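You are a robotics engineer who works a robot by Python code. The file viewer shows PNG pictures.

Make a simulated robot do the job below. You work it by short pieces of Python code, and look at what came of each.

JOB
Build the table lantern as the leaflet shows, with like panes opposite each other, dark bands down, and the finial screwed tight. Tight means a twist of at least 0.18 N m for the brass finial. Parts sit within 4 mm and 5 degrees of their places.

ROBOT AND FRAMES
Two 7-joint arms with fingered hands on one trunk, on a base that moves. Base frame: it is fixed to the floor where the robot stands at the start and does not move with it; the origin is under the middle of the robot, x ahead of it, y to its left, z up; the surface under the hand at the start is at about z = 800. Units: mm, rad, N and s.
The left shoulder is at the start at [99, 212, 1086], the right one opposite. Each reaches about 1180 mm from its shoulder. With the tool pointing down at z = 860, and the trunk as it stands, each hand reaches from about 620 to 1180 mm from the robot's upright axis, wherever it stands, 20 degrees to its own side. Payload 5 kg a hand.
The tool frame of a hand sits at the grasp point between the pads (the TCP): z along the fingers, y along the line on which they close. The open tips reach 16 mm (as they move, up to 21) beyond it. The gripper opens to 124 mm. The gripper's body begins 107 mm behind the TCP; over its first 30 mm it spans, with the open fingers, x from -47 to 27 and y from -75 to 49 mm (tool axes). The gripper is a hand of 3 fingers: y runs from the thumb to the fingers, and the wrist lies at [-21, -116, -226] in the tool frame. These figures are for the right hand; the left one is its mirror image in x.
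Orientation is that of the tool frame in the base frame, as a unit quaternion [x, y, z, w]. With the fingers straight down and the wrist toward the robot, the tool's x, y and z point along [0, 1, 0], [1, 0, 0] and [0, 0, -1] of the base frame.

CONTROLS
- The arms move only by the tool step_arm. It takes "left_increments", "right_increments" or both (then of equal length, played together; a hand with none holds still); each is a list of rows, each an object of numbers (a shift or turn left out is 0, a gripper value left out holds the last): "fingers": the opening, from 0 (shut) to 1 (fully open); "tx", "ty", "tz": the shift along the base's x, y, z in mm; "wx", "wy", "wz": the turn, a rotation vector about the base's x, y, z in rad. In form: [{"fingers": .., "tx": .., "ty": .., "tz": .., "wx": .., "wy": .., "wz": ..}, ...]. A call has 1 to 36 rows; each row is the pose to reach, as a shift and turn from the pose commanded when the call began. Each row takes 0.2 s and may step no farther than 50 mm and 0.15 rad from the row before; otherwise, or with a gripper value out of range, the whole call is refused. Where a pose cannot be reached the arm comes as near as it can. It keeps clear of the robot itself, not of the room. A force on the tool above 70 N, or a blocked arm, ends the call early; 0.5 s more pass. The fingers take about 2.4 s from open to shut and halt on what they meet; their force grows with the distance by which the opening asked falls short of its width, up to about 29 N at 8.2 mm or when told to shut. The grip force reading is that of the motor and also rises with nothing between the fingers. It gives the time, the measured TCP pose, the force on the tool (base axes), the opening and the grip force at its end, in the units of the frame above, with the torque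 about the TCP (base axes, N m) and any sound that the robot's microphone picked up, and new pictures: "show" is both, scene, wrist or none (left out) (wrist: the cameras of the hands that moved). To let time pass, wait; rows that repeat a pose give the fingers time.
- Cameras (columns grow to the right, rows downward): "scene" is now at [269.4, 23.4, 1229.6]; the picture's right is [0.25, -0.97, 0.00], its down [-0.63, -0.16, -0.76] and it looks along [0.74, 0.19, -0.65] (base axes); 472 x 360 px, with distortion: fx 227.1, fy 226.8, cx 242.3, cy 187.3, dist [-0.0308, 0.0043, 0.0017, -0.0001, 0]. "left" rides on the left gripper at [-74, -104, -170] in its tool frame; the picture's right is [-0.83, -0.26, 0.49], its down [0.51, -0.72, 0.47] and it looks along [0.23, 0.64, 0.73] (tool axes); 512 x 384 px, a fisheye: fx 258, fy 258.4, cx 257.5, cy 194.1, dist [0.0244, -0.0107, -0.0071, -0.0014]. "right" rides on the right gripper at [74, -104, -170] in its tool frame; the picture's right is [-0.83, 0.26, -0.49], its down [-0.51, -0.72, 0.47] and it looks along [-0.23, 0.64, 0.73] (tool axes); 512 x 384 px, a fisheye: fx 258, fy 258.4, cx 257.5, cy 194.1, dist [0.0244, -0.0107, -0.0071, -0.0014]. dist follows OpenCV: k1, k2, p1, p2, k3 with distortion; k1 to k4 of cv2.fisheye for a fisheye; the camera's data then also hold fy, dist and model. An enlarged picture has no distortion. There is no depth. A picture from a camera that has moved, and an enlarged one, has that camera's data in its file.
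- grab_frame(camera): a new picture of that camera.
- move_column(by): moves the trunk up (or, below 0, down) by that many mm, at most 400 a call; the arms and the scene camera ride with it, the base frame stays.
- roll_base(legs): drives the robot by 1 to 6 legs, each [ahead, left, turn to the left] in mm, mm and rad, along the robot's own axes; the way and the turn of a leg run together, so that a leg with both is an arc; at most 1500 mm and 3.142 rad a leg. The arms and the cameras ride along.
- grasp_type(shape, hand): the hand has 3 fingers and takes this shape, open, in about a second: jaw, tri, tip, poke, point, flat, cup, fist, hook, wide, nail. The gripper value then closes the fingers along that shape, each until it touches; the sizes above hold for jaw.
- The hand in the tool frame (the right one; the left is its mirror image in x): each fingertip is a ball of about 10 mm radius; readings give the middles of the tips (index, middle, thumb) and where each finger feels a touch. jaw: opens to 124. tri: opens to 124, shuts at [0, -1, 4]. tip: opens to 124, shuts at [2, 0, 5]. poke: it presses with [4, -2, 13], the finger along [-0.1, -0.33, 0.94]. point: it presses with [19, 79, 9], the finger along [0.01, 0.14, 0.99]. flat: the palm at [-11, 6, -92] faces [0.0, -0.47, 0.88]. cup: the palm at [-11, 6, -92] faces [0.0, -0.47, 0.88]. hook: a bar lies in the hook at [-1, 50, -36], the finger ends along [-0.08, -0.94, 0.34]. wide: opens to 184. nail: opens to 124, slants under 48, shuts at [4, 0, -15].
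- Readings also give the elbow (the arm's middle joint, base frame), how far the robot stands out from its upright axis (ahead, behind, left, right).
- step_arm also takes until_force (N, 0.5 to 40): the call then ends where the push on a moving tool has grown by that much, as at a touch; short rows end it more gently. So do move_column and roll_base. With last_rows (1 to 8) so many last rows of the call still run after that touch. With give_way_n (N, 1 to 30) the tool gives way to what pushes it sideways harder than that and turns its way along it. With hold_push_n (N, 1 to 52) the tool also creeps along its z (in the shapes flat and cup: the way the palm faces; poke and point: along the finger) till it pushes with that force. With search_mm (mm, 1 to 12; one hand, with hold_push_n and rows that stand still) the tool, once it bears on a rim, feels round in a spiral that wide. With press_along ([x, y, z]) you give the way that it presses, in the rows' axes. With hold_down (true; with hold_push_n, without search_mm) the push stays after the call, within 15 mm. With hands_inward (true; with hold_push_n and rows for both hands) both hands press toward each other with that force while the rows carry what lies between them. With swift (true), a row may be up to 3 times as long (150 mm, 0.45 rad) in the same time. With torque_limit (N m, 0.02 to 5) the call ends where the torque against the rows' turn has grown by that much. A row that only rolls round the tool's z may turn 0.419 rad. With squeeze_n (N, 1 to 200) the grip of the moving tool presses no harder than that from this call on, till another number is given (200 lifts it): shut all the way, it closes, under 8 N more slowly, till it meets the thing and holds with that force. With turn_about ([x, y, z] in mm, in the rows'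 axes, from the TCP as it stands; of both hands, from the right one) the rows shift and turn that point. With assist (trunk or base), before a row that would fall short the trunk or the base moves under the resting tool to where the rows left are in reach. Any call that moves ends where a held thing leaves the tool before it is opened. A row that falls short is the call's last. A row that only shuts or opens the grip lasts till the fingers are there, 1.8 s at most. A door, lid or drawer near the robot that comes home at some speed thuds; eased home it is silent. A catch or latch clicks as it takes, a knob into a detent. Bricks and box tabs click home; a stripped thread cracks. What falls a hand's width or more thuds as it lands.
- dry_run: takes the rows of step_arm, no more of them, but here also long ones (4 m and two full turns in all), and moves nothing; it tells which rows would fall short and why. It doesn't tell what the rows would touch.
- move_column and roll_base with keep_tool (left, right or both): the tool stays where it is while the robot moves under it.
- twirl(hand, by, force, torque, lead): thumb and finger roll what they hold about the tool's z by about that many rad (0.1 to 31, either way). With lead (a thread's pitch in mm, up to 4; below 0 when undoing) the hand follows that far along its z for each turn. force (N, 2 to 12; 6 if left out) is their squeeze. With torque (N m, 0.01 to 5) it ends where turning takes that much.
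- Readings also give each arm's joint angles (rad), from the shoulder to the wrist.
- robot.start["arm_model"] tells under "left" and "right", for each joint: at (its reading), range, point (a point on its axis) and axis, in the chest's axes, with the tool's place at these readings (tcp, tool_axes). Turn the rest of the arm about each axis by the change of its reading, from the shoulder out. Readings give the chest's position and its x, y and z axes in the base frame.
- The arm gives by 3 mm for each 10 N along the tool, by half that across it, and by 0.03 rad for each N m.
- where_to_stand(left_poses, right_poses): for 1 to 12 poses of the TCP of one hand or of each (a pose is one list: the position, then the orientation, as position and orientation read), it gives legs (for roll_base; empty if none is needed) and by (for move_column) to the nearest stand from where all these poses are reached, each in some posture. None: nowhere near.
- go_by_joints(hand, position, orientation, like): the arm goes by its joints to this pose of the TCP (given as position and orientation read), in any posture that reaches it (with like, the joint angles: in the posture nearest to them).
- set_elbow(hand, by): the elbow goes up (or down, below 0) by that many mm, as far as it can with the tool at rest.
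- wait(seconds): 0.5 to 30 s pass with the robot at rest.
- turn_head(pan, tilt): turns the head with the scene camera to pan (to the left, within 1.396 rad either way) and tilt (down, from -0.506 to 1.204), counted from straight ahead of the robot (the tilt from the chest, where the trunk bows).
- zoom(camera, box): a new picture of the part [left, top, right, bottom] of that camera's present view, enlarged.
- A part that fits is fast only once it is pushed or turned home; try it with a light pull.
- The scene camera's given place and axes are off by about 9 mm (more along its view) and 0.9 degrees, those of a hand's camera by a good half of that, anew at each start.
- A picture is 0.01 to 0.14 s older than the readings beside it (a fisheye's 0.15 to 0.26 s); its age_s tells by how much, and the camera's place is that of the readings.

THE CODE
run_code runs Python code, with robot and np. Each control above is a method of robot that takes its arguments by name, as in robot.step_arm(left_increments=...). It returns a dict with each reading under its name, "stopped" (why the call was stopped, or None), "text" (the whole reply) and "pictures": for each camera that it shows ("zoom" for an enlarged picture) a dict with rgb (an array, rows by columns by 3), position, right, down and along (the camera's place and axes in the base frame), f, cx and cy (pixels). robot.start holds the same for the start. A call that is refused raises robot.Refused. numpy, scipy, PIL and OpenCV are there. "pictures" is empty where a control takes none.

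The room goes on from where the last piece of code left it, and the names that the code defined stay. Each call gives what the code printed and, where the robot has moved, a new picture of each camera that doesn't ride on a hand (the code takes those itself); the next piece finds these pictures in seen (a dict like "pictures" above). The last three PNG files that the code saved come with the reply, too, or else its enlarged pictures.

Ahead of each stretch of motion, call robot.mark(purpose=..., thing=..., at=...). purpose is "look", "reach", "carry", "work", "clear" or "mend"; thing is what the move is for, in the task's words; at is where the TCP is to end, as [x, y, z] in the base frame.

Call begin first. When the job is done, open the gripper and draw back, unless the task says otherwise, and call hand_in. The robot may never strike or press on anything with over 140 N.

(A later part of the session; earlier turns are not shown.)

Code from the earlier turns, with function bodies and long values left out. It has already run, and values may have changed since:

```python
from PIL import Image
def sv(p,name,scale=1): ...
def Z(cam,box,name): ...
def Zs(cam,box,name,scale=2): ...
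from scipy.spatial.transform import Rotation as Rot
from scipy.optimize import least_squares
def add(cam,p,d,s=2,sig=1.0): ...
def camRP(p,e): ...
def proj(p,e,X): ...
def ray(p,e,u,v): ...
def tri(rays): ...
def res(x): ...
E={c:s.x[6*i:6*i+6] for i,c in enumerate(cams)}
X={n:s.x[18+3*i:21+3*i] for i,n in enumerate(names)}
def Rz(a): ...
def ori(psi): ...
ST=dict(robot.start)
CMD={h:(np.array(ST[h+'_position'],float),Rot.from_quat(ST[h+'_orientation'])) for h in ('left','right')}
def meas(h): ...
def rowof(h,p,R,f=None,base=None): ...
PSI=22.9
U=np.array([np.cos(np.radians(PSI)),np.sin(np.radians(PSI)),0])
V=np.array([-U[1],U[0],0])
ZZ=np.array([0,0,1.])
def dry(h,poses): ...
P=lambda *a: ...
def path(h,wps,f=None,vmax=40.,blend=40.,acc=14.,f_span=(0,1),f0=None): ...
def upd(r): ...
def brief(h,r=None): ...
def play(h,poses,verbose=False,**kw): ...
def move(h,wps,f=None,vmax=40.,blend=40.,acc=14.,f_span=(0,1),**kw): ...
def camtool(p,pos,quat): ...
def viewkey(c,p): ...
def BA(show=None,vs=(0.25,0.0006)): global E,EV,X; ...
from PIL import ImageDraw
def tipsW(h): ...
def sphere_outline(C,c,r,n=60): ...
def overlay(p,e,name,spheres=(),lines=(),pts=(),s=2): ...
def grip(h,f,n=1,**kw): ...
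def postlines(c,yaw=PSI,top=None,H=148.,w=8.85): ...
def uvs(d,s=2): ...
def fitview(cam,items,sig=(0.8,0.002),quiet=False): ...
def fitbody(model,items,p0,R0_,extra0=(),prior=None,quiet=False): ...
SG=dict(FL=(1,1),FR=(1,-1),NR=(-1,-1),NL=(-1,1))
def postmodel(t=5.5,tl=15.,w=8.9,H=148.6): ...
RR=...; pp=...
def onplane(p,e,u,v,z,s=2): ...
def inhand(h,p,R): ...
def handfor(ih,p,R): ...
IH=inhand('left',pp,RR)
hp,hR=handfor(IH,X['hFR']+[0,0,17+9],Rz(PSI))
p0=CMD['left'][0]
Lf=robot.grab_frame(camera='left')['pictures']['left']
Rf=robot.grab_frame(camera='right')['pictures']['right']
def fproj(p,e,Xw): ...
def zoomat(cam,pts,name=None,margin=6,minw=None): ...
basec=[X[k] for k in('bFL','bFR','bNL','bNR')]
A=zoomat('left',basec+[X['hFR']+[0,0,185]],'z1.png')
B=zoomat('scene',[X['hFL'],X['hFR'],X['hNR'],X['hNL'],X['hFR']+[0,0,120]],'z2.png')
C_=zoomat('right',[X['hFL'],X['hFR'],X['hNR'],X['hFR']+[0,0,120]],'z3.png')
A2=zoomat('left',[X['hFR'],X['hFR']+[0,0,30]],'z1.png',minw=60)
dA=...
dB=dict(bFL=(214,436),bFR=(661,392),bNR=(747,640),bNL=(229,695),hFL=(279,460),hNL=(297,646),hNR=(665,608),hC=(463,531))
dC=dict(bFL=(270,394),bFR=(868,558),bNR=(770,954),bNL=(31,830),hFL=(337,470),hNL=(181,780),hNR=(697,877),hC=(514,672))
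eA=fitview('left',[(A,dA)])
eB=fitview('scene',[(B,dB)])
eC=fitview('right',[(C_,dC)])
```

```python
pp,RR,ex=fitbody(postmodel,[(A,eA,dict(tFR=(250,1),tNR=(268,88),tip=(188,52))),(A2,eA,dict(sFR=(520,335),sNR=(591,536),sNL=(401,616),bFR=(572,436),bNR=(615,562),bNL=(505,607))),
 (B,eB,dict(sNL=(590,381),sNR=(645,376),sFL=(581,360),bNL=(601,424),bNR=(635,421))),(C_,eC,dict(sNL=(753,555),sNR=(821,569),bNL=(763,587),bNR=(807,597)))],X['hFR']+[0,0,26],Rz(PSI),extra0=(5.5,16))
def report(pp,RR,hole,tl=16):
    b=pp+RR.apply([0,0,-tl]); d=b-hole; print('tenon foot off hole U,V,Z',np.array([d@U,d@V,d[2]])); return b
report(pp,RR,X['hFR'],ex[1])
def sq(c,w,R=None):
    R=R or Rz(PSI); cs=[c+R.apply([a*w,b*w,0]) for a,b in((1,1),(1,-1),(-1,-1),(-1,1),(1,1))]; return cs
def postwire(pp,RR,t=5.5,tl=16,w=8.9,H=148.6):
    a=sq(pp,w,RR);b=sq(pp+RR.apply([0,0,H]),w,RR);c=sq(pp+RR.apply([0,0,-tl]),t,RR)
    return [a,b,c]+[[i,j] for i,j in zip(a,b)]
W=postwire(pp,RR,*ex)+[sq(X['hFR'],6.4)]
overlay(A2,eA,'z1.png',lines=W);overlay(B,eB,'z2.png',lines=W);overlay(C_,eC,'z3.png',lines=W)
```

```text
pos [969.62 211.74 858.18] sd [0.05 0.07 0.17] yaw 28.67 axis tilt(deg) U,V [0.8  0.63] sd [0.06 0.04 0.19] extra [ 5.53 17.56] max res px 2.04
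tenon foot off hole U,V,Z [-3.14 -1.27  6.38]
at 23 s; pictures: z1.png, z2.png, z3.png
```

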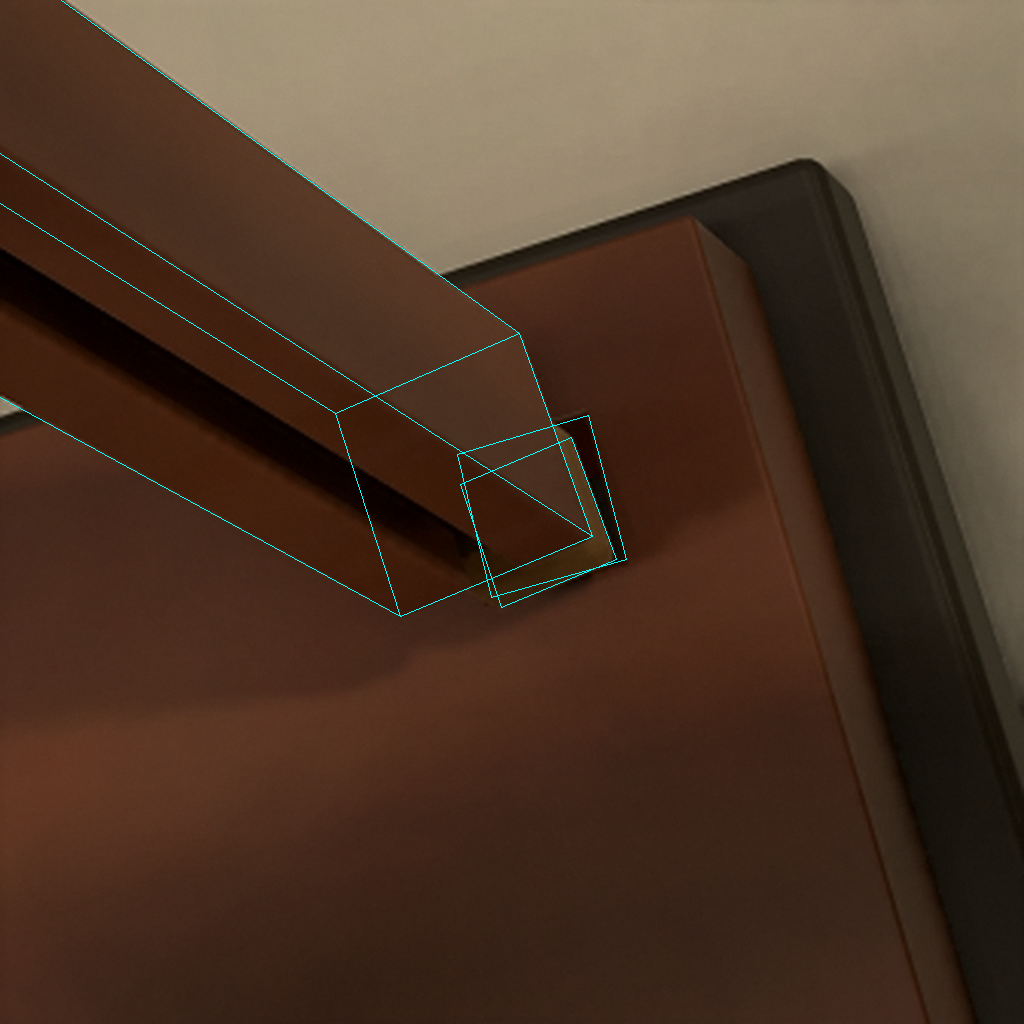

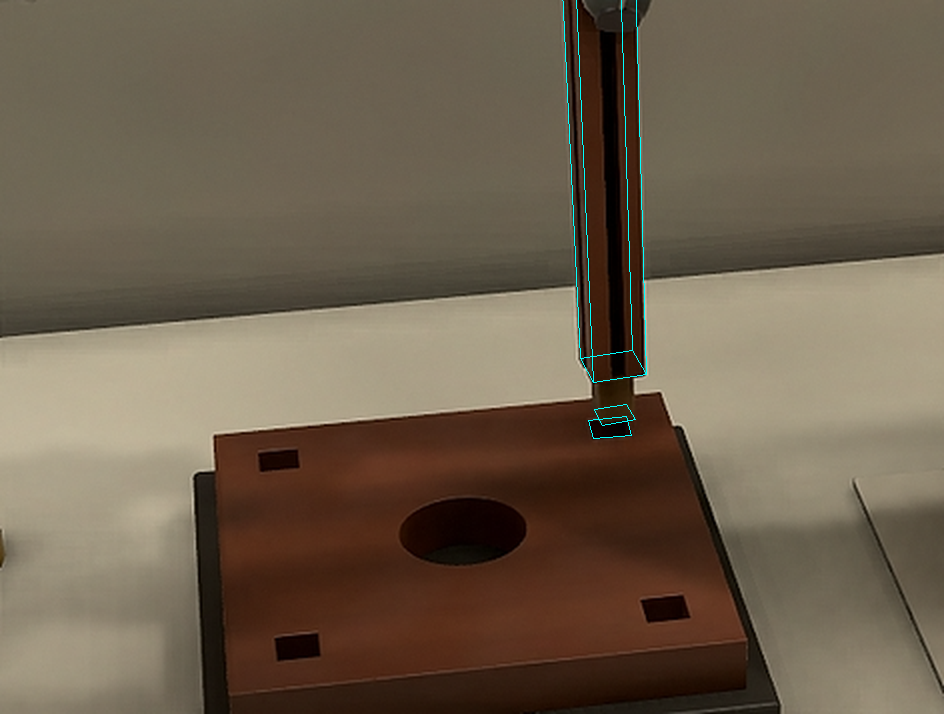

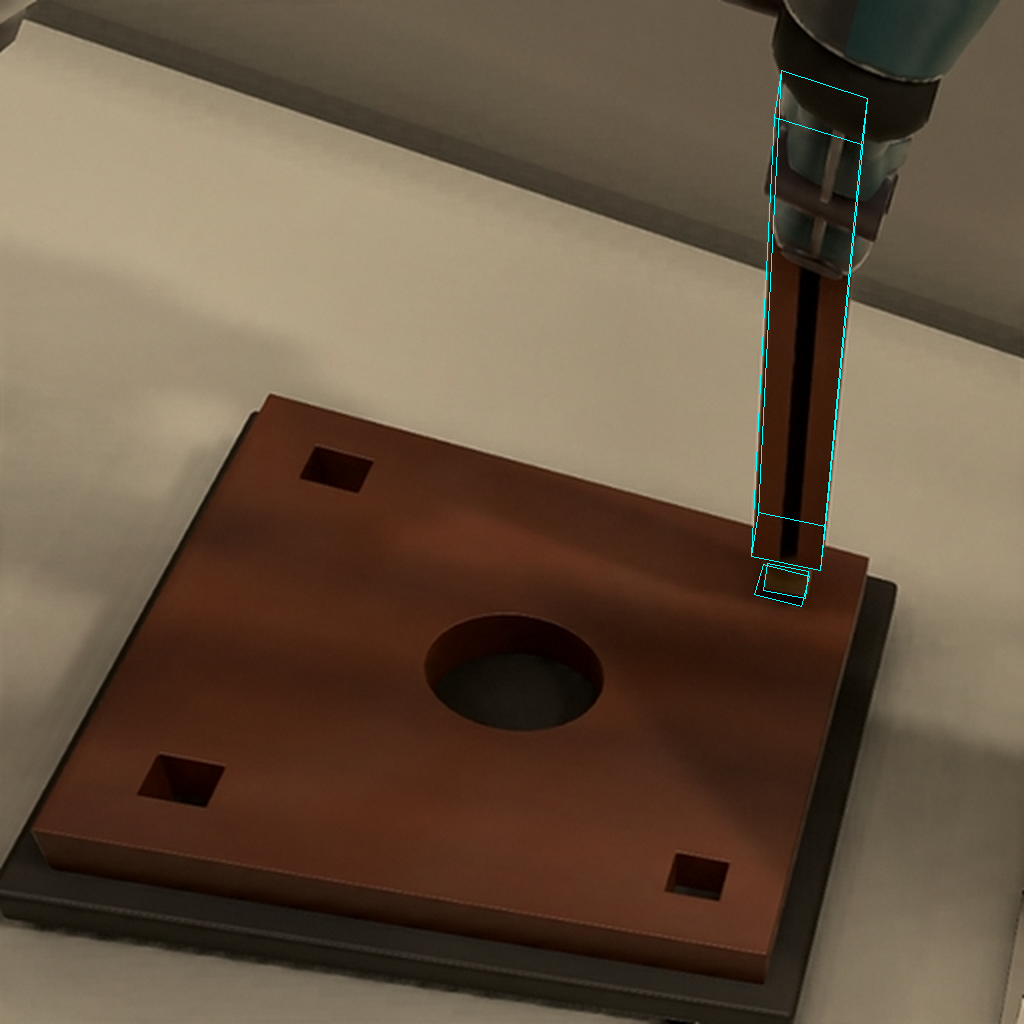

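```python
from scipy.ndimage import map_coordinates, gaussian_filter
def boxedges(lo,hi):
    lo=np.array(lo,float);hi=np.array(hi,float);out=[]
    for ax in range(3):
        o=[k for k in range(3) if k!=ax]
        for a in (lo,hi):
            for b in (lo,hi):
                p=lo.copy();p[o[0]]=a[o[0]];p[o[1]]=b[o[1]];q=p.copy();q[ax]=hi[ax];out.append((p,q))
    return out
def loop(pts): return [(np.array(pts[i-1],float),np.array(pts[i],float)) for i in range(len(pts))]
def circ(c,r,n=24): return loop([np.array(c)+[r*np.cos(t),r*np.sin(t),0] for t in np.linspace(0,2*np.pi,n,endpoint=False)])
class Body:
    def __init__(s,edges,boxes,p,R): s.edges=edges;s.boxes=boxes;s.p=np.array(p,float);s.R=R
    def samples(s,step=2.):
        Pn=[];D=[]
        for a,b in s.edges:
            L=np.linalg.norm(b-a);n=max(1,int(min(L/step,12+L/8)))
            for t in (np.arange(n)+0.5)/n: Pn.append(a+(b-a)*t);D.append((b-a)/L)
        return np.array(Pn),np.array(D)
def hidden(C,Pw,bodies,caps=(),shrink=0.25):
    h=np.zeros(len(Pw),bool)
    for B_ in bodies:
        c=B_.R.inv().apply(C-B_.p);q=B_.R.inv().apply(Pw-B_.p);d=q-c;d[np.abs(d)<1e-9]=1e-9
        for lo,hi in B_.boxes:
            t1=(np.array(lo)+shrink-c)/d;t2=(np.array(hi)-shrink-c)/d
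            tn=np.minimum(t1,t2).max(1);tf=np.maximum(t1,t2).min(1)
            h|=(tn<tf)&(tn<1)&(tf>0)
    for c,r in caps:
        d=Pw-C;L=np.linalg.norm(d,axis=1);d=d/L[:,None];t=np.clip(d@(c-C),0,L)
        h|=np.linalg.norm(C+d*t[:,None]-c,axis=1)<r
    return h
def handcaps(h):
    p,R=meas(h);T=np.array(ST[h+'_fingertips']);m=-1 if h=='left' else 1;out=[]
    roots=[P(T[0][0],45,-75),P(T[1][0],45,-75),P(0,-50,-70)]
    for k,(t,ro) in enumerate(zip(T,roots)):
        for s in np.linspace(0,1,12): out.append((p+R.apply(t+(ro-t)*s),(14+12*s) if k==2 else 12+6*s))
    out+=[(p+R.apply([-8*m,-10,-120]),58),(p+R.apply([-15*m,-60,-170]),50)]
    return out
def findedges(pic,e,Pw,Dw,rng,thr=3.):
    if '_g' not in pic: pic['_g']=np.stack([gaussian_filter(np.sqrt(pic['rgb'][...,k].astype(float)*255),0.8) for k in range(3)])
    G=pic['_g'];H,W=G.shape[1:]
    uv=proj(pic,e,Pw);d=proj(pic,e,Pw+Dw*0.5)-uv;d/=np.linalg.norm(d,axis=1)[:,None]+1e-9;n=np.stack([-d[:,1],d[:,0]],1)
    ok=(uv[:,0]>rng+2)&(uv[:,0]<W-rng-3)&(uv[:,1]>rng+2)&(uv[:,1]<H-rng-3)
    s=np.arange(-rng-1,rng+1.01,0.25)
    prof=0
    for o in (-1.5,0,1.5):
        q=uv[:,None,:]+n[:,None,:]*s[None,:,None]+d[:,None,:]*o
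        prof=prof+np.stack([map_coordinates(G[k],[q[...,1],q[...,0]],order=1,mode='nearest') for k in range(3)])/3
    g=np.linalg.norm(prof[...,4:]-prof[...,:-4],axis=0);s=s[2:-2]
    pk=np.zeros_like(g,bool);pk[:,1:-1]=(g[:,1:-1]>=g[:,2:])&(g[:,1:-1]>g[:,:-2])
    sc=np.where(pk&(g>thr),np.sqrt(np.minimum(g,30))*np.exp(-0.5*(s/(rng*0.7))**2),0)
    j=sc.argmax(1);ok&=sc.max(1)>0
    return ok,uv+n*s[j][:,None],n,np.sqrt(np.clip(g[np.arange(len(j)),j]/15,0.1,1))
def edgeview(cam,pics,statics,others=(),caps=(),e0=None,rngs=(8,5,3,2),sig=(1.0,0.003)):
    e=np.zeros(6) if e0 is None else e0-E[cam];sg=np.array([sig[0]]*3+[sig[1]]*3)
    for rng in rngs:
        M=[]
        for pic in pics:
            C=camRP(pic,E[cam]+e)[1]
            for B_ in statics:
                q,d=B_.samples();q=B_.p+B_.R.apply(q);d=B_.R.apply(d)
                ok,t,n,w=findedges(pic,E[cam]+e,q,d,rng);ok&=~hidden(C,q,list(statics)+list(others),caps)
                if ok.any(): M.append((pic,q[ok],t[ok],n[ok],w[ok]))
        f=lambda x:np.concatenate([((proj(pic,E[cam]+x,q)-t)*n).sum(1)*w/(0.25*rng) for pic,q,t,n,w in M]+[x/sg*2])
        s=least_squares(f,e,x_scale=sg,loss='cauchy');e=s.x
    print(cam,'view',e[:3],np.degrees(e[3:]),'n',len(s.fun)-6,'inl',np.mean(np.abs(s.fun[:-6])<1.5).round(2))
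    return E[cam]+e
def edgebody(B_,views,others=(),caps=(),rngs=(10,7,5,3,2,2),psig=(5,5,5,.1,.1,.1)):
    q0,d0=B_.samples();p0,R0_=B_.p.copy(),B_.R;x=np.zeros(6);sg=np.array(psig)
    for rng in rngs:
        B_.p=p0+x[:3];B_.R=Rot.from_rotvec(x[3:])*R0_;M=[]
        q=B_.p+B_.R.apply(q0);d=B_.R.apply(d0)
        for pic,e in views:
            ok,t,n,w=findedges(pic,e,q,d,rng);ok&=~hidden(camRP(pic,e)[1],q,[B_]+list(others),caps)
            if ok.any(): M.append((pic,e,q0[ok],t[ok],n[ok],w[ok]))
        def f(x):
            R=Rot.from_rotvec(x[3:])*R0_
            return np.concatenate([((proj(pic,e,p0+x[:3]+R.apply(q))-t)*n).sum(1)*w/(0.25*rng) for pic,e,q,t,n,w in M]+[x/sg])
        s=least_squares(f,x,x_scale=sg,loss='cauchy');x=s.x
    B_.p=p0+x[:3];B_.R=Rot.from_rotvec(x[3:])*R0_
    sd=np.sqrt(np.diag(np.linalg.pinv(s.jac.T@s.jac)))*2
    R=B_.R
    print('pos',B_.p,'sd',sd[:3],'yaw',np.degrees(np.arctan2(*R.apply([1,0,0])[[1,0]])).round(2),'lean U,V',np.degrees([R.apply(ZZ)@U,R.apply(ZZ)@V]),'sd',np.degrees(sd[3:]),'n',[len(m[2]) for m in M],'inl',np.mean(np.abs(s.fun[:-6])<1.5).round(2))
def draw(pic,e,bodies,caps=(),s=2,crop=None):
    im=Image.fromarray(pic['rgb']);im=im.resize((im.width*s,im.height*s),Image.LANCZOS);d=ImageDraw.Draw(im);C=camRP(pic,e)[1]
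    for k,B_ in enumerate(bodies):
        q=np.concatenate([np.linspace(a,b,max(2,int(np.linalg.norm(b-a)/0.8))) for a,b in B_.edges]);q=B_.p+B_.R.apply(q)
        uv=(proj(pic,e,q[~hidden(C,q,bodies,caps)])+0.5)*s-0.5
        d.point([tuple(np.round(x)) for x in uv],fill=(0,255,255) if k==0 else (0,255,0))
    return im
def montage(ims,name,h=600):
    ims=[i.resize((int(i.width*h/i.height),h),Image.LANCZOS) if i.height!=h else i for i in ims]
    m=Image.new('RGB',(sum(i.width for i in ims),h));x=0
    for i in ims: m.paste(i,(x,0));x+=i.width
    m.save(name)
def cropat(im,pic,e,Xw,half=300,s=2):
    u,v=(proj(pic,e,Xw)+0.5)*s; u=int(np.clip(u,half,im.width-half));v=int(np.clip(v,half,im.height-half)); return im.crop((u-half,v-half,u+half,v+half))
def mkpost(p,R,gr,w=8.85,H=148.6,t=5.4,tl=17.3,g=2.4):
    ed=boxedges((-w,-w,0),(w,w,H))+[e for e in boxedges((-t,-t,-tl),(t,t,0)) if e[0][2]<0]
    for a,b in gr:
        for s in (-g,g):
            q=P(a*w+abs(b)*s,b*w+abs(a)*s,0); ed.append((q,q+[0,0,H]))
    return Body(ed,[((-w,-w,0),(w,w,H)),((-t,-t,-tl),(t,t,0))],p,R)
bc=np.mean([X[k] for k in('hFL','hFR','hNL','hNR')],0); print(bc)
be=loop([(75.7*a,75.7*b,0) for a,b in((1,1),(1,-1),(-1,-1),(-1,1))])+circ((0,0,0),19.6)
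for a,b in SG.values(): be+=loop([(55.1*a+6.45*c,55.1*b+6.45*d,0) for c,d in((1,1),(1,-1),(-1,-1),(-1,1))])
BASE=Body(be,[((-75.7,-75.7,-17),(75.7,75.7,0))],bc,Rz(22.9))
P1=mkpost(pp,RR,[(-1,0),(0,1)]);caps=handcaps('left')
edgebody(BASE,[(A,eA),(B,eB),(C_,eC)],[P1],caps,rngs=(4,3,2))
eA=edgeview('left',[A,A2],[BASE],[P1],caps);eB=edgeview('scene',[B],[BASE],[P1],caps);eC=edgeview('right',[C_],[BASE],[P1],caps)
P1.p=P1.p+[1,1,1]
edgebody(P1,[(A,eA),(A2,eA),(B,eB),(C_,eC)],[BASE],caps)
hole=lambda k:BASE.p+BASE.R.apply([55.1*SG[k][0],55.1*SG[k][1],0])
report(P1.p,P1.R,hole('FR'),17.3)
draw(A,eA,[P1,BASE],caps).save('z1.png')
montage([cropat(draw(p,e,[P1,BASE],caps),p,e,P1.p) for p,e in((A2,eA),(B,eB),(C_,eC))],'z2.png')
```

```text
[899.59 243.11 834.35]
pos [899.41 243.32 834.37] sd [0.06 0.06 0.09] yaw 22.99 lean U,V [-0.15 -0.07] sd [0.08 0.07 0.05] n [202, 257, 252] inl 0.77
left view [-0.18  0.79  0.38] [-0.01  0.02 -0.05] n 232 inl 0.78
scene view [0.07 0.89 2.03] [ 0.08 -0.05  0.11] n 257 inl 0.93
right view [-6.46  5.49  3.17] [0.55 0.24 0.32] n 250 inl 0.84
pos [969.41 212.08 856.88] sd [0.06 0.09 0.24] yaw 29.06 lean U,V [1.36 1.1 ] sd [0.07 0.06 0.26] n [149, 116, 203, 151] inl 0.67
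tenon foot off hole U,V,Z [-3.27 -1.33  5.14]
at 23 s; pictures: z1.png, z2.png
```

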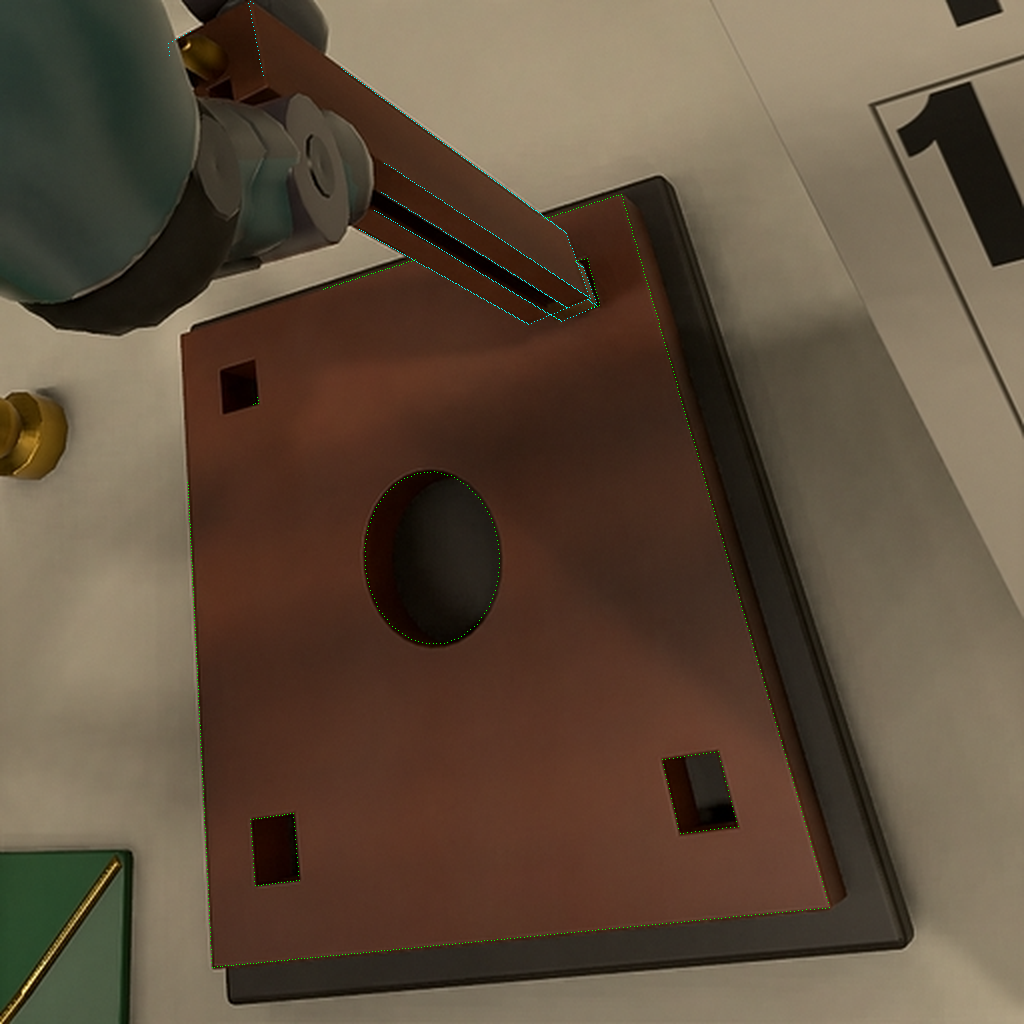

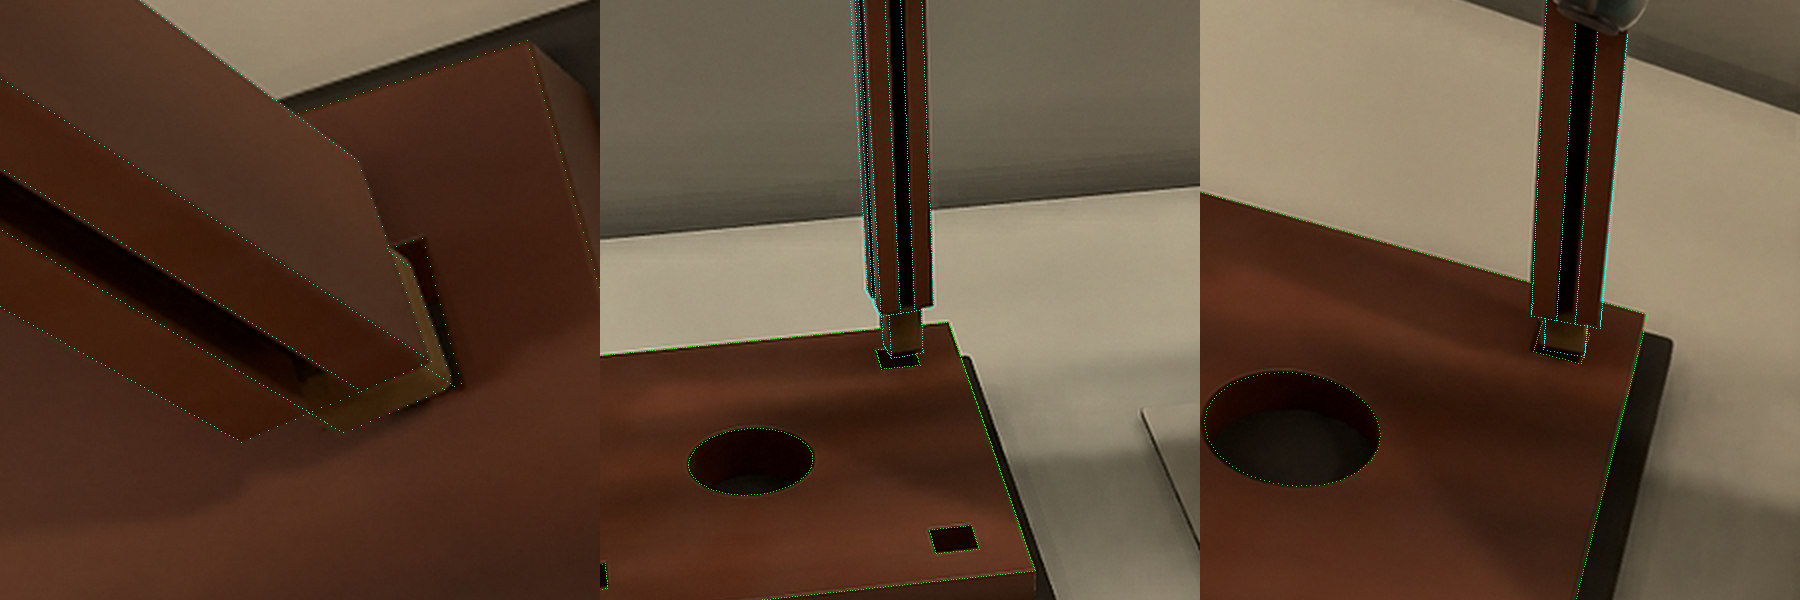

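```python
def rob(r): return np.sign(r)*np.sqrt(np.log1p(r*r))
def edgeview(cam,pics,statics,others=(),caps=(),e0=None,rngs=(8,5,3,2),sig=(1.0,0.003),quiet=False):
    e=np.zeros(6) if e0 is None else e0-E[cam];sg=np.array([sig[0]]*3+[sig[1]]*3)
    for rng in rngs:
        M=[]
        for pic in pics:
            C=camRP(pic,E[cam]+e)[1]
            for B_ in statics:
                q,d=B_.samples();q=B_.p+B_.R.apply(q);d=B_.R.apply(d)
                ok,t,n,w=findedges(pic,E[cam]+e,q,d,rng);ok&=~hidden(C,q,list(statics)+list(others),caps)
                if ok.any(): M.append((pic,q[ok],t[ok],n[ok],w[ok]))
        f=lambda x:np.concatenate([rob(((proj(pic,E[cam]+x,q)-t)*n).sum(1)/(0.3*rng))*w*0.4 for pic,q,t,n,w in M]+[x/sg])
        s=least_squares(f,e,x_scale=sg);e=s.x
    rr=np.concatenate([((proj(pic,E[cam]+e,q)-t)*n).sum(1) for pic,q,t,n,w in M])
    if not quiet: print(cam,'view',e[:3],np.degrees(e[3:]),'n',len(rr),'med px',np.median(np.abs(rr)).round(2))
    return E[cam]+e
BASE.R=Rz(22.95);BASE.p=P(899.5,243.2,834.35)
def shifted(h,Bd,p,R):
    """command pose that takes the held body to p,R"""
    cp,cR=CMD[h];mp,mR=meas(h);dR=R*Bd.R.inv()
    return cp+(np.asarray(p)+dR.apply(mp-Bd.p)-mp),dR*cR
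def ride(h,Bd,before):
    p0,R0_=before;p1,R1=meas(h);dR=R1*R0_.inv();Bd.p=p1+dR.apply(Bd.p-p0);Bd.R=dR*Bd.R
def views3(pts,statics,others,caps,camsel=('left','scene','right'),extra=None):
    out=[]
    for c in camsel:
        pics=[zoomat(c,pts.get(c,pts['all']) if isinstance(pts,dict) else pts)]
        if extra is not None and c in extra: pics.append(zoomat(c,extra[c]))
        e=edgeview(c,pics,statics,others,caps,sig=(1.0,0.003) if c!='scene' else (0.5,0.001))
        out+=[(p,e) for p in pics]
    return out
def show(vw,bodies,caps,at,name='z1.png',half=280):
    montage([cropat(draw(p,e,bodies,caps),p,e,at,half) for p,e in vw],name,2*half)
P1.p=pp;P1.R=RR
hp,hR=shifted('left',P1,hole('FR')+[0,0,17.3+3.5],Rz(22.95))
b4=meas('left')
r=move('left',[(hp,hR)],vmax=12,acc=6)
ride('left',P1,b4);caps=handcaps('left')
report(P1.p,P1.R,hole('FR'),17.3)
hs=[hole(k) for k in SG]
vw=views3(hs+[hole('FR')+[0,0,110]],[BASE],[P1],caps,extra={'left':[hole('FR'),hole('FR')+[0,0,40]]})
edgebody(P1,vw,[BASE],caps);report(P1.p,P1.R,hole('FR'),17.3)
show(vw[1:],[P1,BASE],caps,P1.p)
```

```text
left_touch: [[-2.5, 7.9, 3.8], -, [-1.4, -10.4, 3.3]]
left joints allow a turn about the tool's z of: [2.094, -1.571]
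left t 24.2 pos [974.  213.8 986.2] err [ 1.16 -0.93  0.68] roterr(deg) [-0.26 -0.    0.02] F [-0.7, -0.6, -1.2] T [0.02, 0.03, 0.01] open 11.8 gf 20.5 stopped None
tenon foot off hole U,V,Z [ 0.89 -2.78  4.89]
left view [ 0.54 -0.02  1.62] [ 0.02 -0.11 -0.42] n 223 med px 0.4
scene view [-0.12 -0.16  0.33] [-0.   -0.01  0.01] n 257 med px 0.27
right view [-0.44 -0.19  0.72] [-0.01  0.   -0.03] n 251 med px 0.28
pos [973.48 212.33 852.3 ] sd [0.1  0.14 0.43] yaw 23.94 lean U,V [0.08 0.52] sd [0.12 0.09 0.23] n [131, 116, 200, 145] inl 0.72
tenon foot off hole U,V,Z [ 0.97 -2.33  0.65]
at 24 s; pictures: scene, z1.png
```

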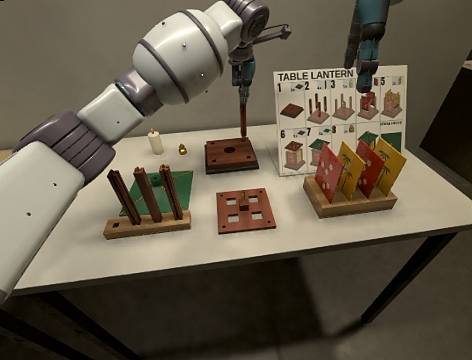

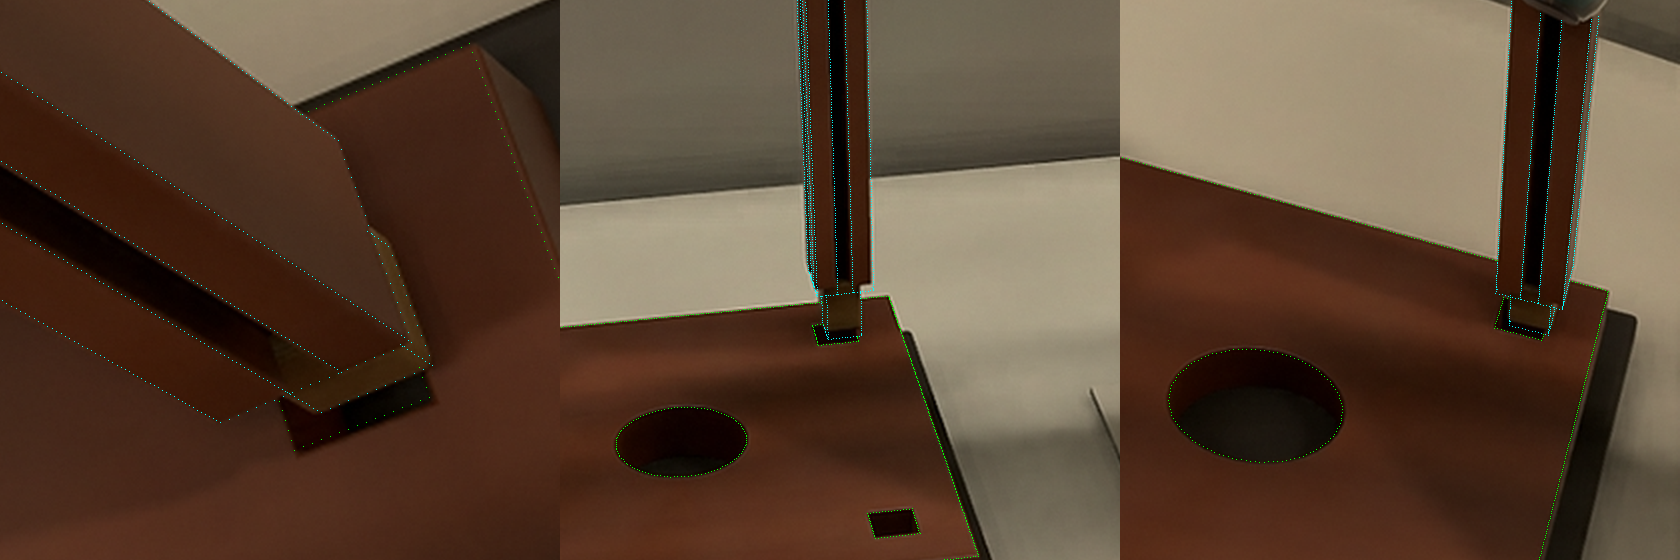

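```python
def edgebody(B_,views,others=(),caps=(),rngs=(5,4,3,2,2),psig=(5,5,5,.1,.1,.1),starts=((0,0,0),),quiet=False):
    q0,d0=B_.samples();p0,R0_=B_.p.copy(),B_.R;sg=np.array(psig);best=None
    for st in starts:
        x=np.zeros(6);x[:len(st)]=st
        for rng in rngs:
            B_.p=p0+x[:3];B_.R=Rot.from_rotvec(x[3:])*R0_;M=[]
            q=B_.p+B_.R.apply(q0);d=B_.R.apply(d0)
            for pic,e in views:
                vis=~hidden(camRP(pic,e)[1],q,[B_]+list(others),caps)
                if not vis.any(): continue
                ok,t,n,w=findedges(pic,e,q[vis],d[vis],rng)
                if ok.any(): M.append((pic,e,q0[vis][ok],t[ok],n[ok],w[ok]))
            def rs(x):
                R=Rot.from_rotvec(x[3:])*R0_
                return np.concatenate([((proj(pic,e,p0+x[:3]+R.apply(q))-t)*n).sum(1) for pic,e,q,t,n,w in M])
            W=np.concatenate([m[5] for m in M])
            s=least_squares(lambda x:np.concatenate([rob(rs(x)/(0.35*rng))*W*0.5,x/sg]),x,x_scale=sg,max_nfev=15);x=s.x
        sc=(W*np.exp(-0.5*(rs(x)/0.8)**2)).sum()
        if not quiet and len(starts)>1: print('  start',st,'->',x[:3],np.degrees(x[3:]),'score',sc.round(1))
        if best is None or sc>best[0]: best=(sc,x,s,np.median(np.abs(rs(x))),[len(m[2]) for m in M])
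    sc,x,s,md,ns=best
    B_.p=p0+x[:3];B_.R=R=Rot.from_rotvec(x[3:])*R0_
    sd=np.sqrt(np.diag(np.linalg.pinv(s.jac.T@s.jac)))
    print('pos',B_.p,'sd',sd[:3],'yaw',np.degrees(np.arctan2(*R.apply([1,0,0])[[1,0]])).round(2),'lean U,V',np.degrees([R.apply(ZZ)@U,R.apply(ZZ)@V]),'sd',np.degrees(sd[3:]),'n',ns,'med',md.round(2))
edgebody(P1,vw,[BASE],caps,starts=[(0,0,0),(0,0,2),(0,0,4),(0,0,6)]);report(P1.p,P1.R,hole('FR'),17.3)
show(vw[1:],[P1,BASE],caps,P1.p)
```

```text
start (0, 0, 0) -> [ 0.16  0.2  -0.72] [ 0.23 -0.22 -0.38] score 410.3
  start (0, 0, 2) -> [ 0.07  0.12 -0.4 ] [ 0.1  -0.07 -0.13] score 413.4
  start (0, 0, 4) -> [-0.03 -0.07  0.35] [-0.03 -0.01 -0.17] score 412.7
  start (0, 0, 6) -> [0.12 0.26 1.91] [ 0.14 -0.06 -0.12] score 394.3
pos [973.55 212.45 851.9 ] sd [0.09 0.12 0.4 ] yaw 23.81 lean U,V [-0.02  0.46] sd [0.11 0.09 0.25] n [131, 118, 202, 144] med 0.5
tenon foot off hole U,V,Z [ 1.11 -2.23  0.25]
at 24 s; pictures: z1.png
```

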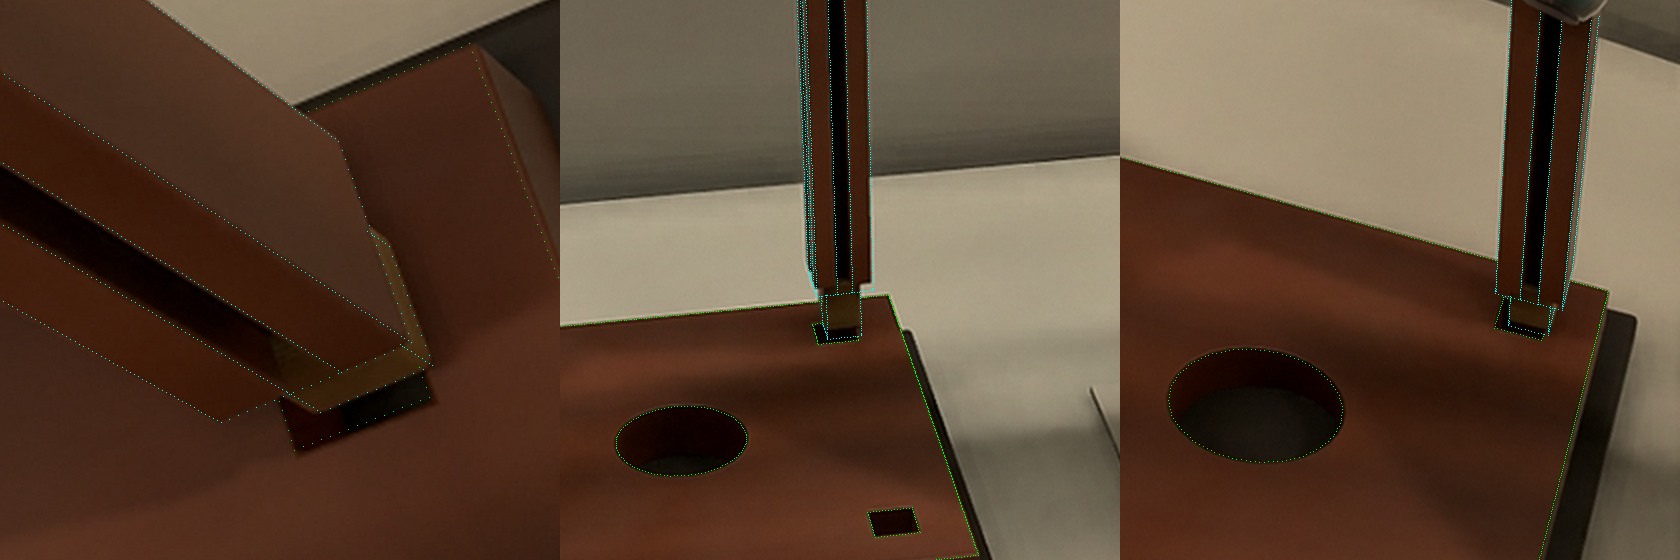

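```python
P1.p=P1.p+[-0.5,-0.5,3]
vw=views3(hs+[hole('FR')+[0,0,110]],[BASE],[P1],caps,extra={'left':[hole('FR'),hole('FR')+[0,0,40]]})
print([p['position'] for p,e in vw])
edgebody(P1,vw,[BASE],caps,starts=[(0,0,0),(0,0,2),(0,0,-2)]);report(P1.p,P1.R,hole('FR'),17.3)
show(vw[1:],[P1,BASE],caps,P1.p)
draw(*vw[0],[P1,BASE],caps).save('z2.png')
```

```text
left view [0.52 0.   1.61] [ 0.02 -0.11 -0.43] n 225 med px 0.4
scene view [-0.12 -0.16  0.33] [-0.   -0.01  0.01] n 256 med px 0.27
right view [-0.44 -0.17  0.72] [-0.01  0.   -0.03] n 250 med px 0.29
[array([ 908.4,   95.3, 1151.8]), array([ 908.4,   95.3, 1151.8]), array([ 270. ,   23.6, 1227.3]), array([ 629.1,   14.3, 1302.6])]
  start (0, 0, 0) -> [ 0.41  0.38 -2.58] [-0.06  0.02  0.03] score 415.5
  start (0, 0, 2) -> [ 0.36  0.29 -2.29] [-0.1   0.02 -0.04] score 413.4
  start (0, 0, -2) -> [ 0.53  0.56 -3.16] [ 0.09 -0.09 -0.05] score 407.8
pos [973.47 212.33 852.32] sd [0.09 0.12 0.39] yaw 23.84 lean U,V [0.01 0.51] sd [0.11 0.09 0.25] n [131, 117, 196, 150] med 0.5
tenon foot off hole U,V,Z [ 0.97 -2.32  0.68]
at 24 s; pictures: z1.png, z2.png
```

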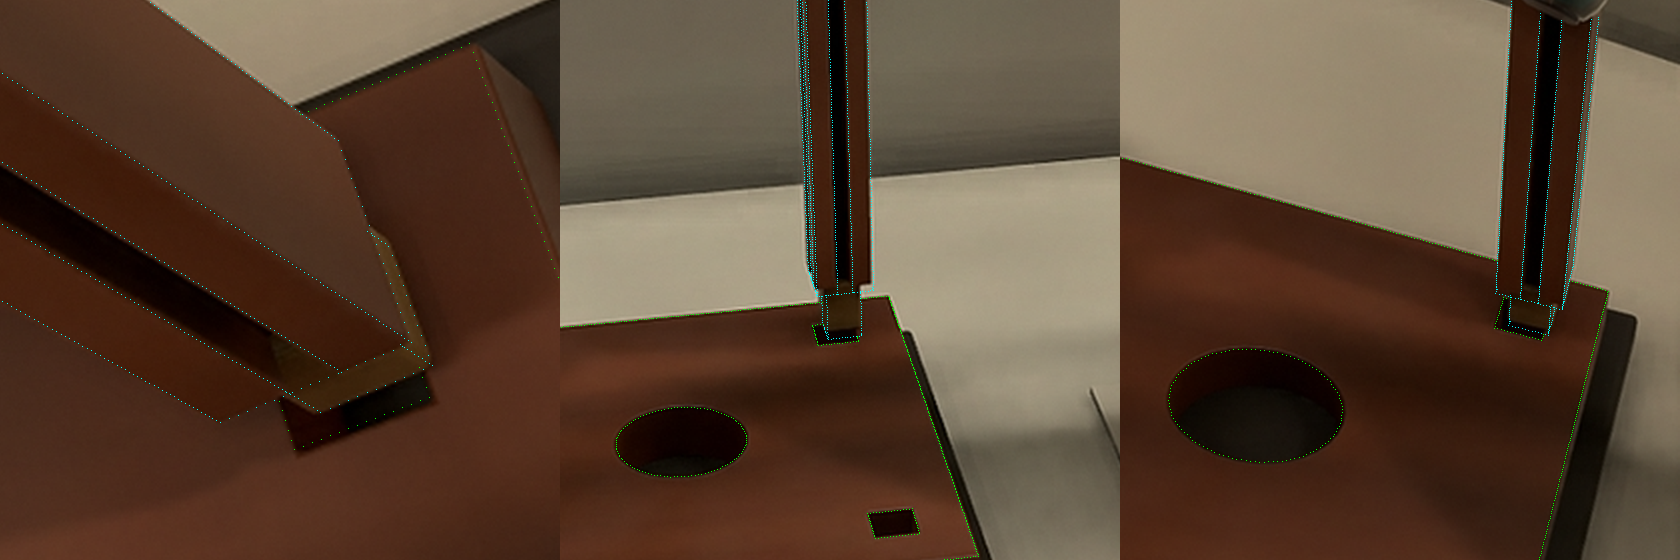

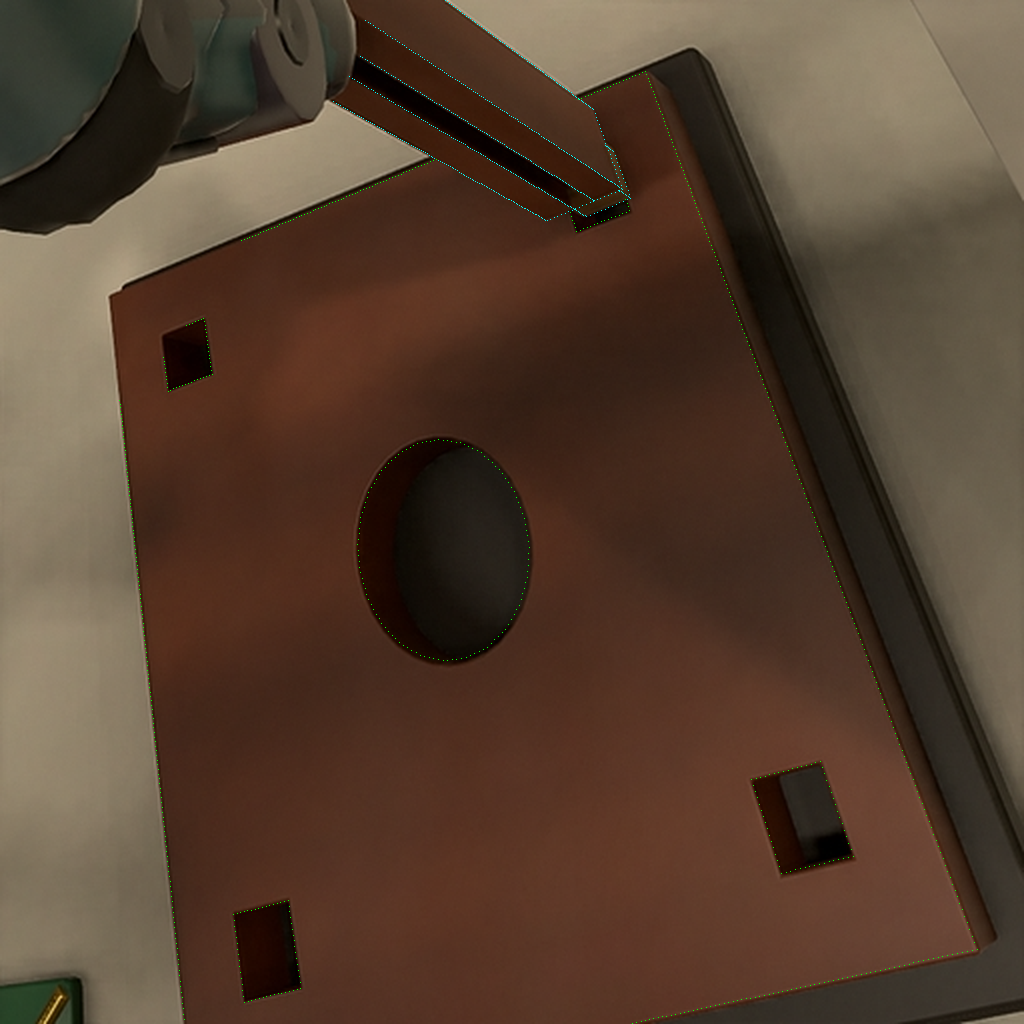

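```python
def rest(t=0.5):
    upd(robot.wait(seconds=t))
rest(); brief('left')
P1.p=P1.p+[-0.5,-0.5,3]
vw=views3(hs+[hole('FR')+[0,0,110]],[BASE],[P1],caps,extra={'left':[hole('FR'),hole('FR')+[0,0,40]]})
print([p['position'] for p,e in vw])
edgebody(P1,vw,[BASE],caps,starts=[(0,0,0),(0,0,2),(0,0,-2)]);report(P1.p,P1.R,hole('FR'),17.3)
show(vw[1:],[P1,BASE],caps,P1.p)
```

```text
left t 24.7 pos [974.  213.6 986.4] err [ 1.16 -1.13  0.88] roterr(deg) [-0.41 -0.04  0.01] F [-0.2, 0.3, -0.4] T [-0.02, -0.02, 0.0] open 11.7 gf 20.0 stopped None
left view [-0.1   0.41  1.75] [ 0.12  0.04 -0.03] n 219 med px 0.31
scene view [-0.09 -0.18  0.33] [-0.   -0.01  0.01] n 256 med px 0.26
right view [-0.45 -0.23  0.69] [-0.   -0.   -0.03] n 247 med px 0.29
[array([ 908.5,   95.2, 1152.1]), array([ 908.5,   95.2, 1152.1]), array([ 270. ,   23.5, 1227.3]), array([ 629.1,   14.2, 1302.5])]
  start (0, 0, 0) -> [-0.1   0.01 -0.61] [-0.08  0.16 -0.53] score 439.0
  start (0, 0, 2) -> [-0.1   0.02 -0.61] [-0.08  0.16 -0.53] score 439.8
  start (0, 0, -2) -> [-0.1   0.02 -0.61] [-0.08  0.17 -0.5 ] score 439.3
pos [972.87 211.84 854.71] sd [0.08 0.1  0.3 ] yaw 23.31 lean U,V [0.2  0.52] sd [0.1  0.09 0.25] n [129, 108, 203, 147] med 0.33
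tenon foot off hole U,V,Z [ 0.17 -2.54  3.06]
at 25 s; pictures: scene, z1.png
```

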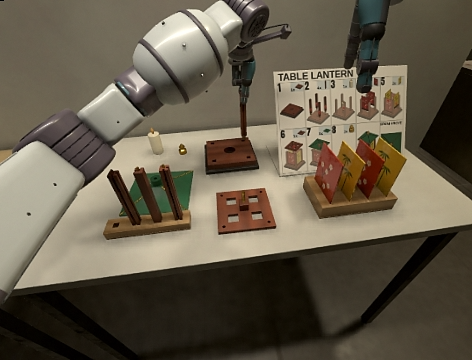

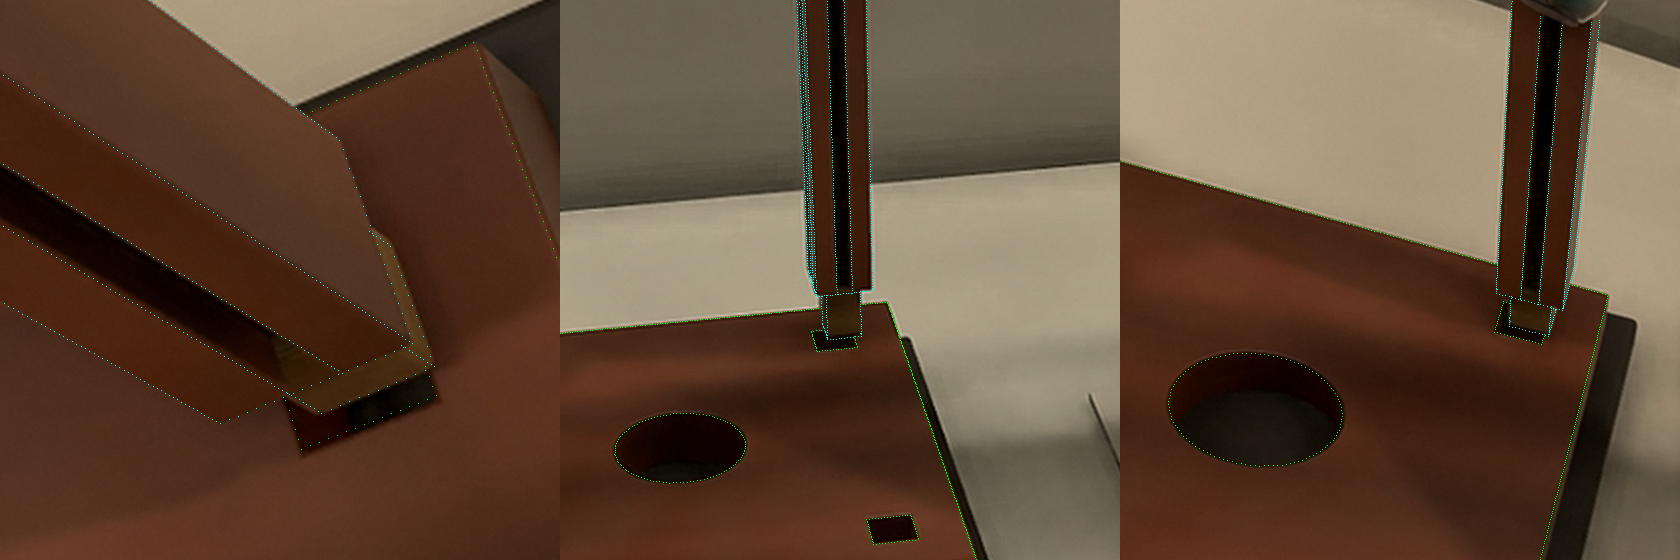

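```python
def nudge(h,Bd,dU=0,dV=0,dZ=0,hold=2,n=1,**kw):
    cp,cR=CMD[h];d=dU*U+dV*V+dZ*ZZ;b4=meas(h)
    r=play(h,[(cp+d*(i+1)/n,cR,None) for i in range(n)]+[(cp+d,cR,None)]*hold,**kw)
    if Bd is not None: ride(h,Bd,b4)
    return r
def measpost(Bd,k,others=(),name='z1.png',starts=((0,0,0),(0,0,2),(0,0,-2)),rngs=(5,4,3,2,2)):
    caps=handcaps('left')
    print('by readings:',end=' ');report(Bd.p,Bd.R,hole(k),17.3)
    vw=views3(hs+[hole(k)+[0,0,110]],[BASE],[Bd]+list(others),caps,extra={'left':[hole(k),hole(k)+[0,0,40]]})
    edgebody(Bd,vw,[BASE]+list(others),caps,starts=starts,quiet=True,rngs=rngs);b=report(Bd.p,Bd.R,hole(k),17.3)
    show(vw[1:],[Bd,BASE]+list(others),caps,Bd.p,name,half=200)
    return b-hole(k),vw
nudge('left',P1,dU=-0.1,dV=2.6,dZ=-0.5)
d,vw=measpost(P1,'FR')
```

```text
left_touch: [[-2.5, 8.1, 5.6], -, [-0.1, -9.0, 3.7]]
left joints allow a turn about the tool's z of: [2.094, -1.571]
left t 25.4 pos [971.1 215.6 985.6] err [-0.64 -1.49  0.58] roterr(deg) [-0.41 -0.04  0.01] F [0.2, -0.2, -1.0] T [0.01, -0.01, 0.0] open 10.4 gf 19.9 stopped None
by readings: tenon foot off hole U,V,Z [-1.72  0.43  2.26]
left view [0.05 0.09 1.17] [ 0.09  0.04 -0.01] n 232 med px 0.33
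scene view [-0.12 -0.2   0.34] [ 0.   -0.01  0.01] n 253 med px 0.47
right view [-0.56 -0.27  0.63] [ 0.02 -0.02 -0.04] n 246 med px 0.28
pos [967.33 214.66 855.4 ] sd [0.13 0.17 0.34] yaw 33.83 lean U,V [ 1.58 -0.75] sd [0.17 0.16 0.3 ] n [88, 60, 125, 70] med 0.49
tenon foot off hole U,V,Z [-4.24  2.59  3.75]
at 25 s; pictures: scene, z1.png
```

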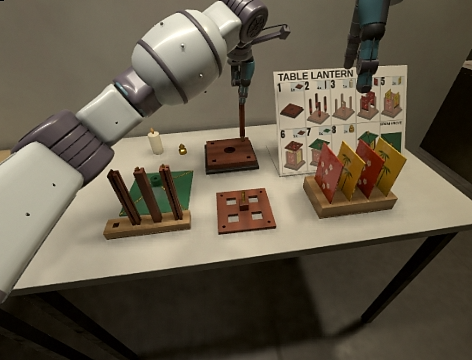

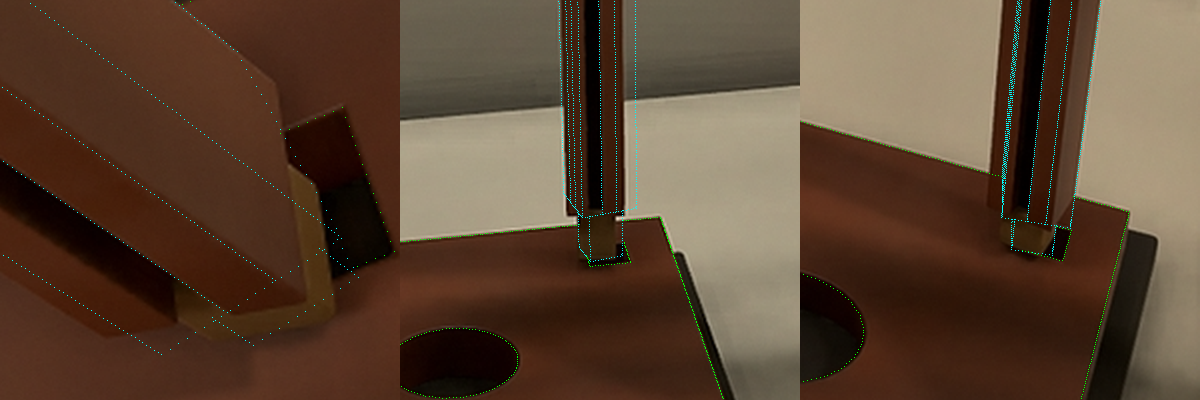

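```python
print(ST['left_fingertips'])
A=zoomat('left',[hole('FR'),hole('FR')+[0,0,190]],'z1.png',margin=20)
B=zoomat('scene',[hole('FR'),hole('FR')+[0,0,200]],'z2.png')
C_=zoomat('right',[hole('FR'),hole('FR')+[0,0,200]],'z3.png')
```

```text
[[-2.8, 13.7, 5.4], [13.0, -3.8, -70.2], [1.6, -13.5, 3.3]]
at 25 s; pictures: z1.png, z2.png, z3.png
```

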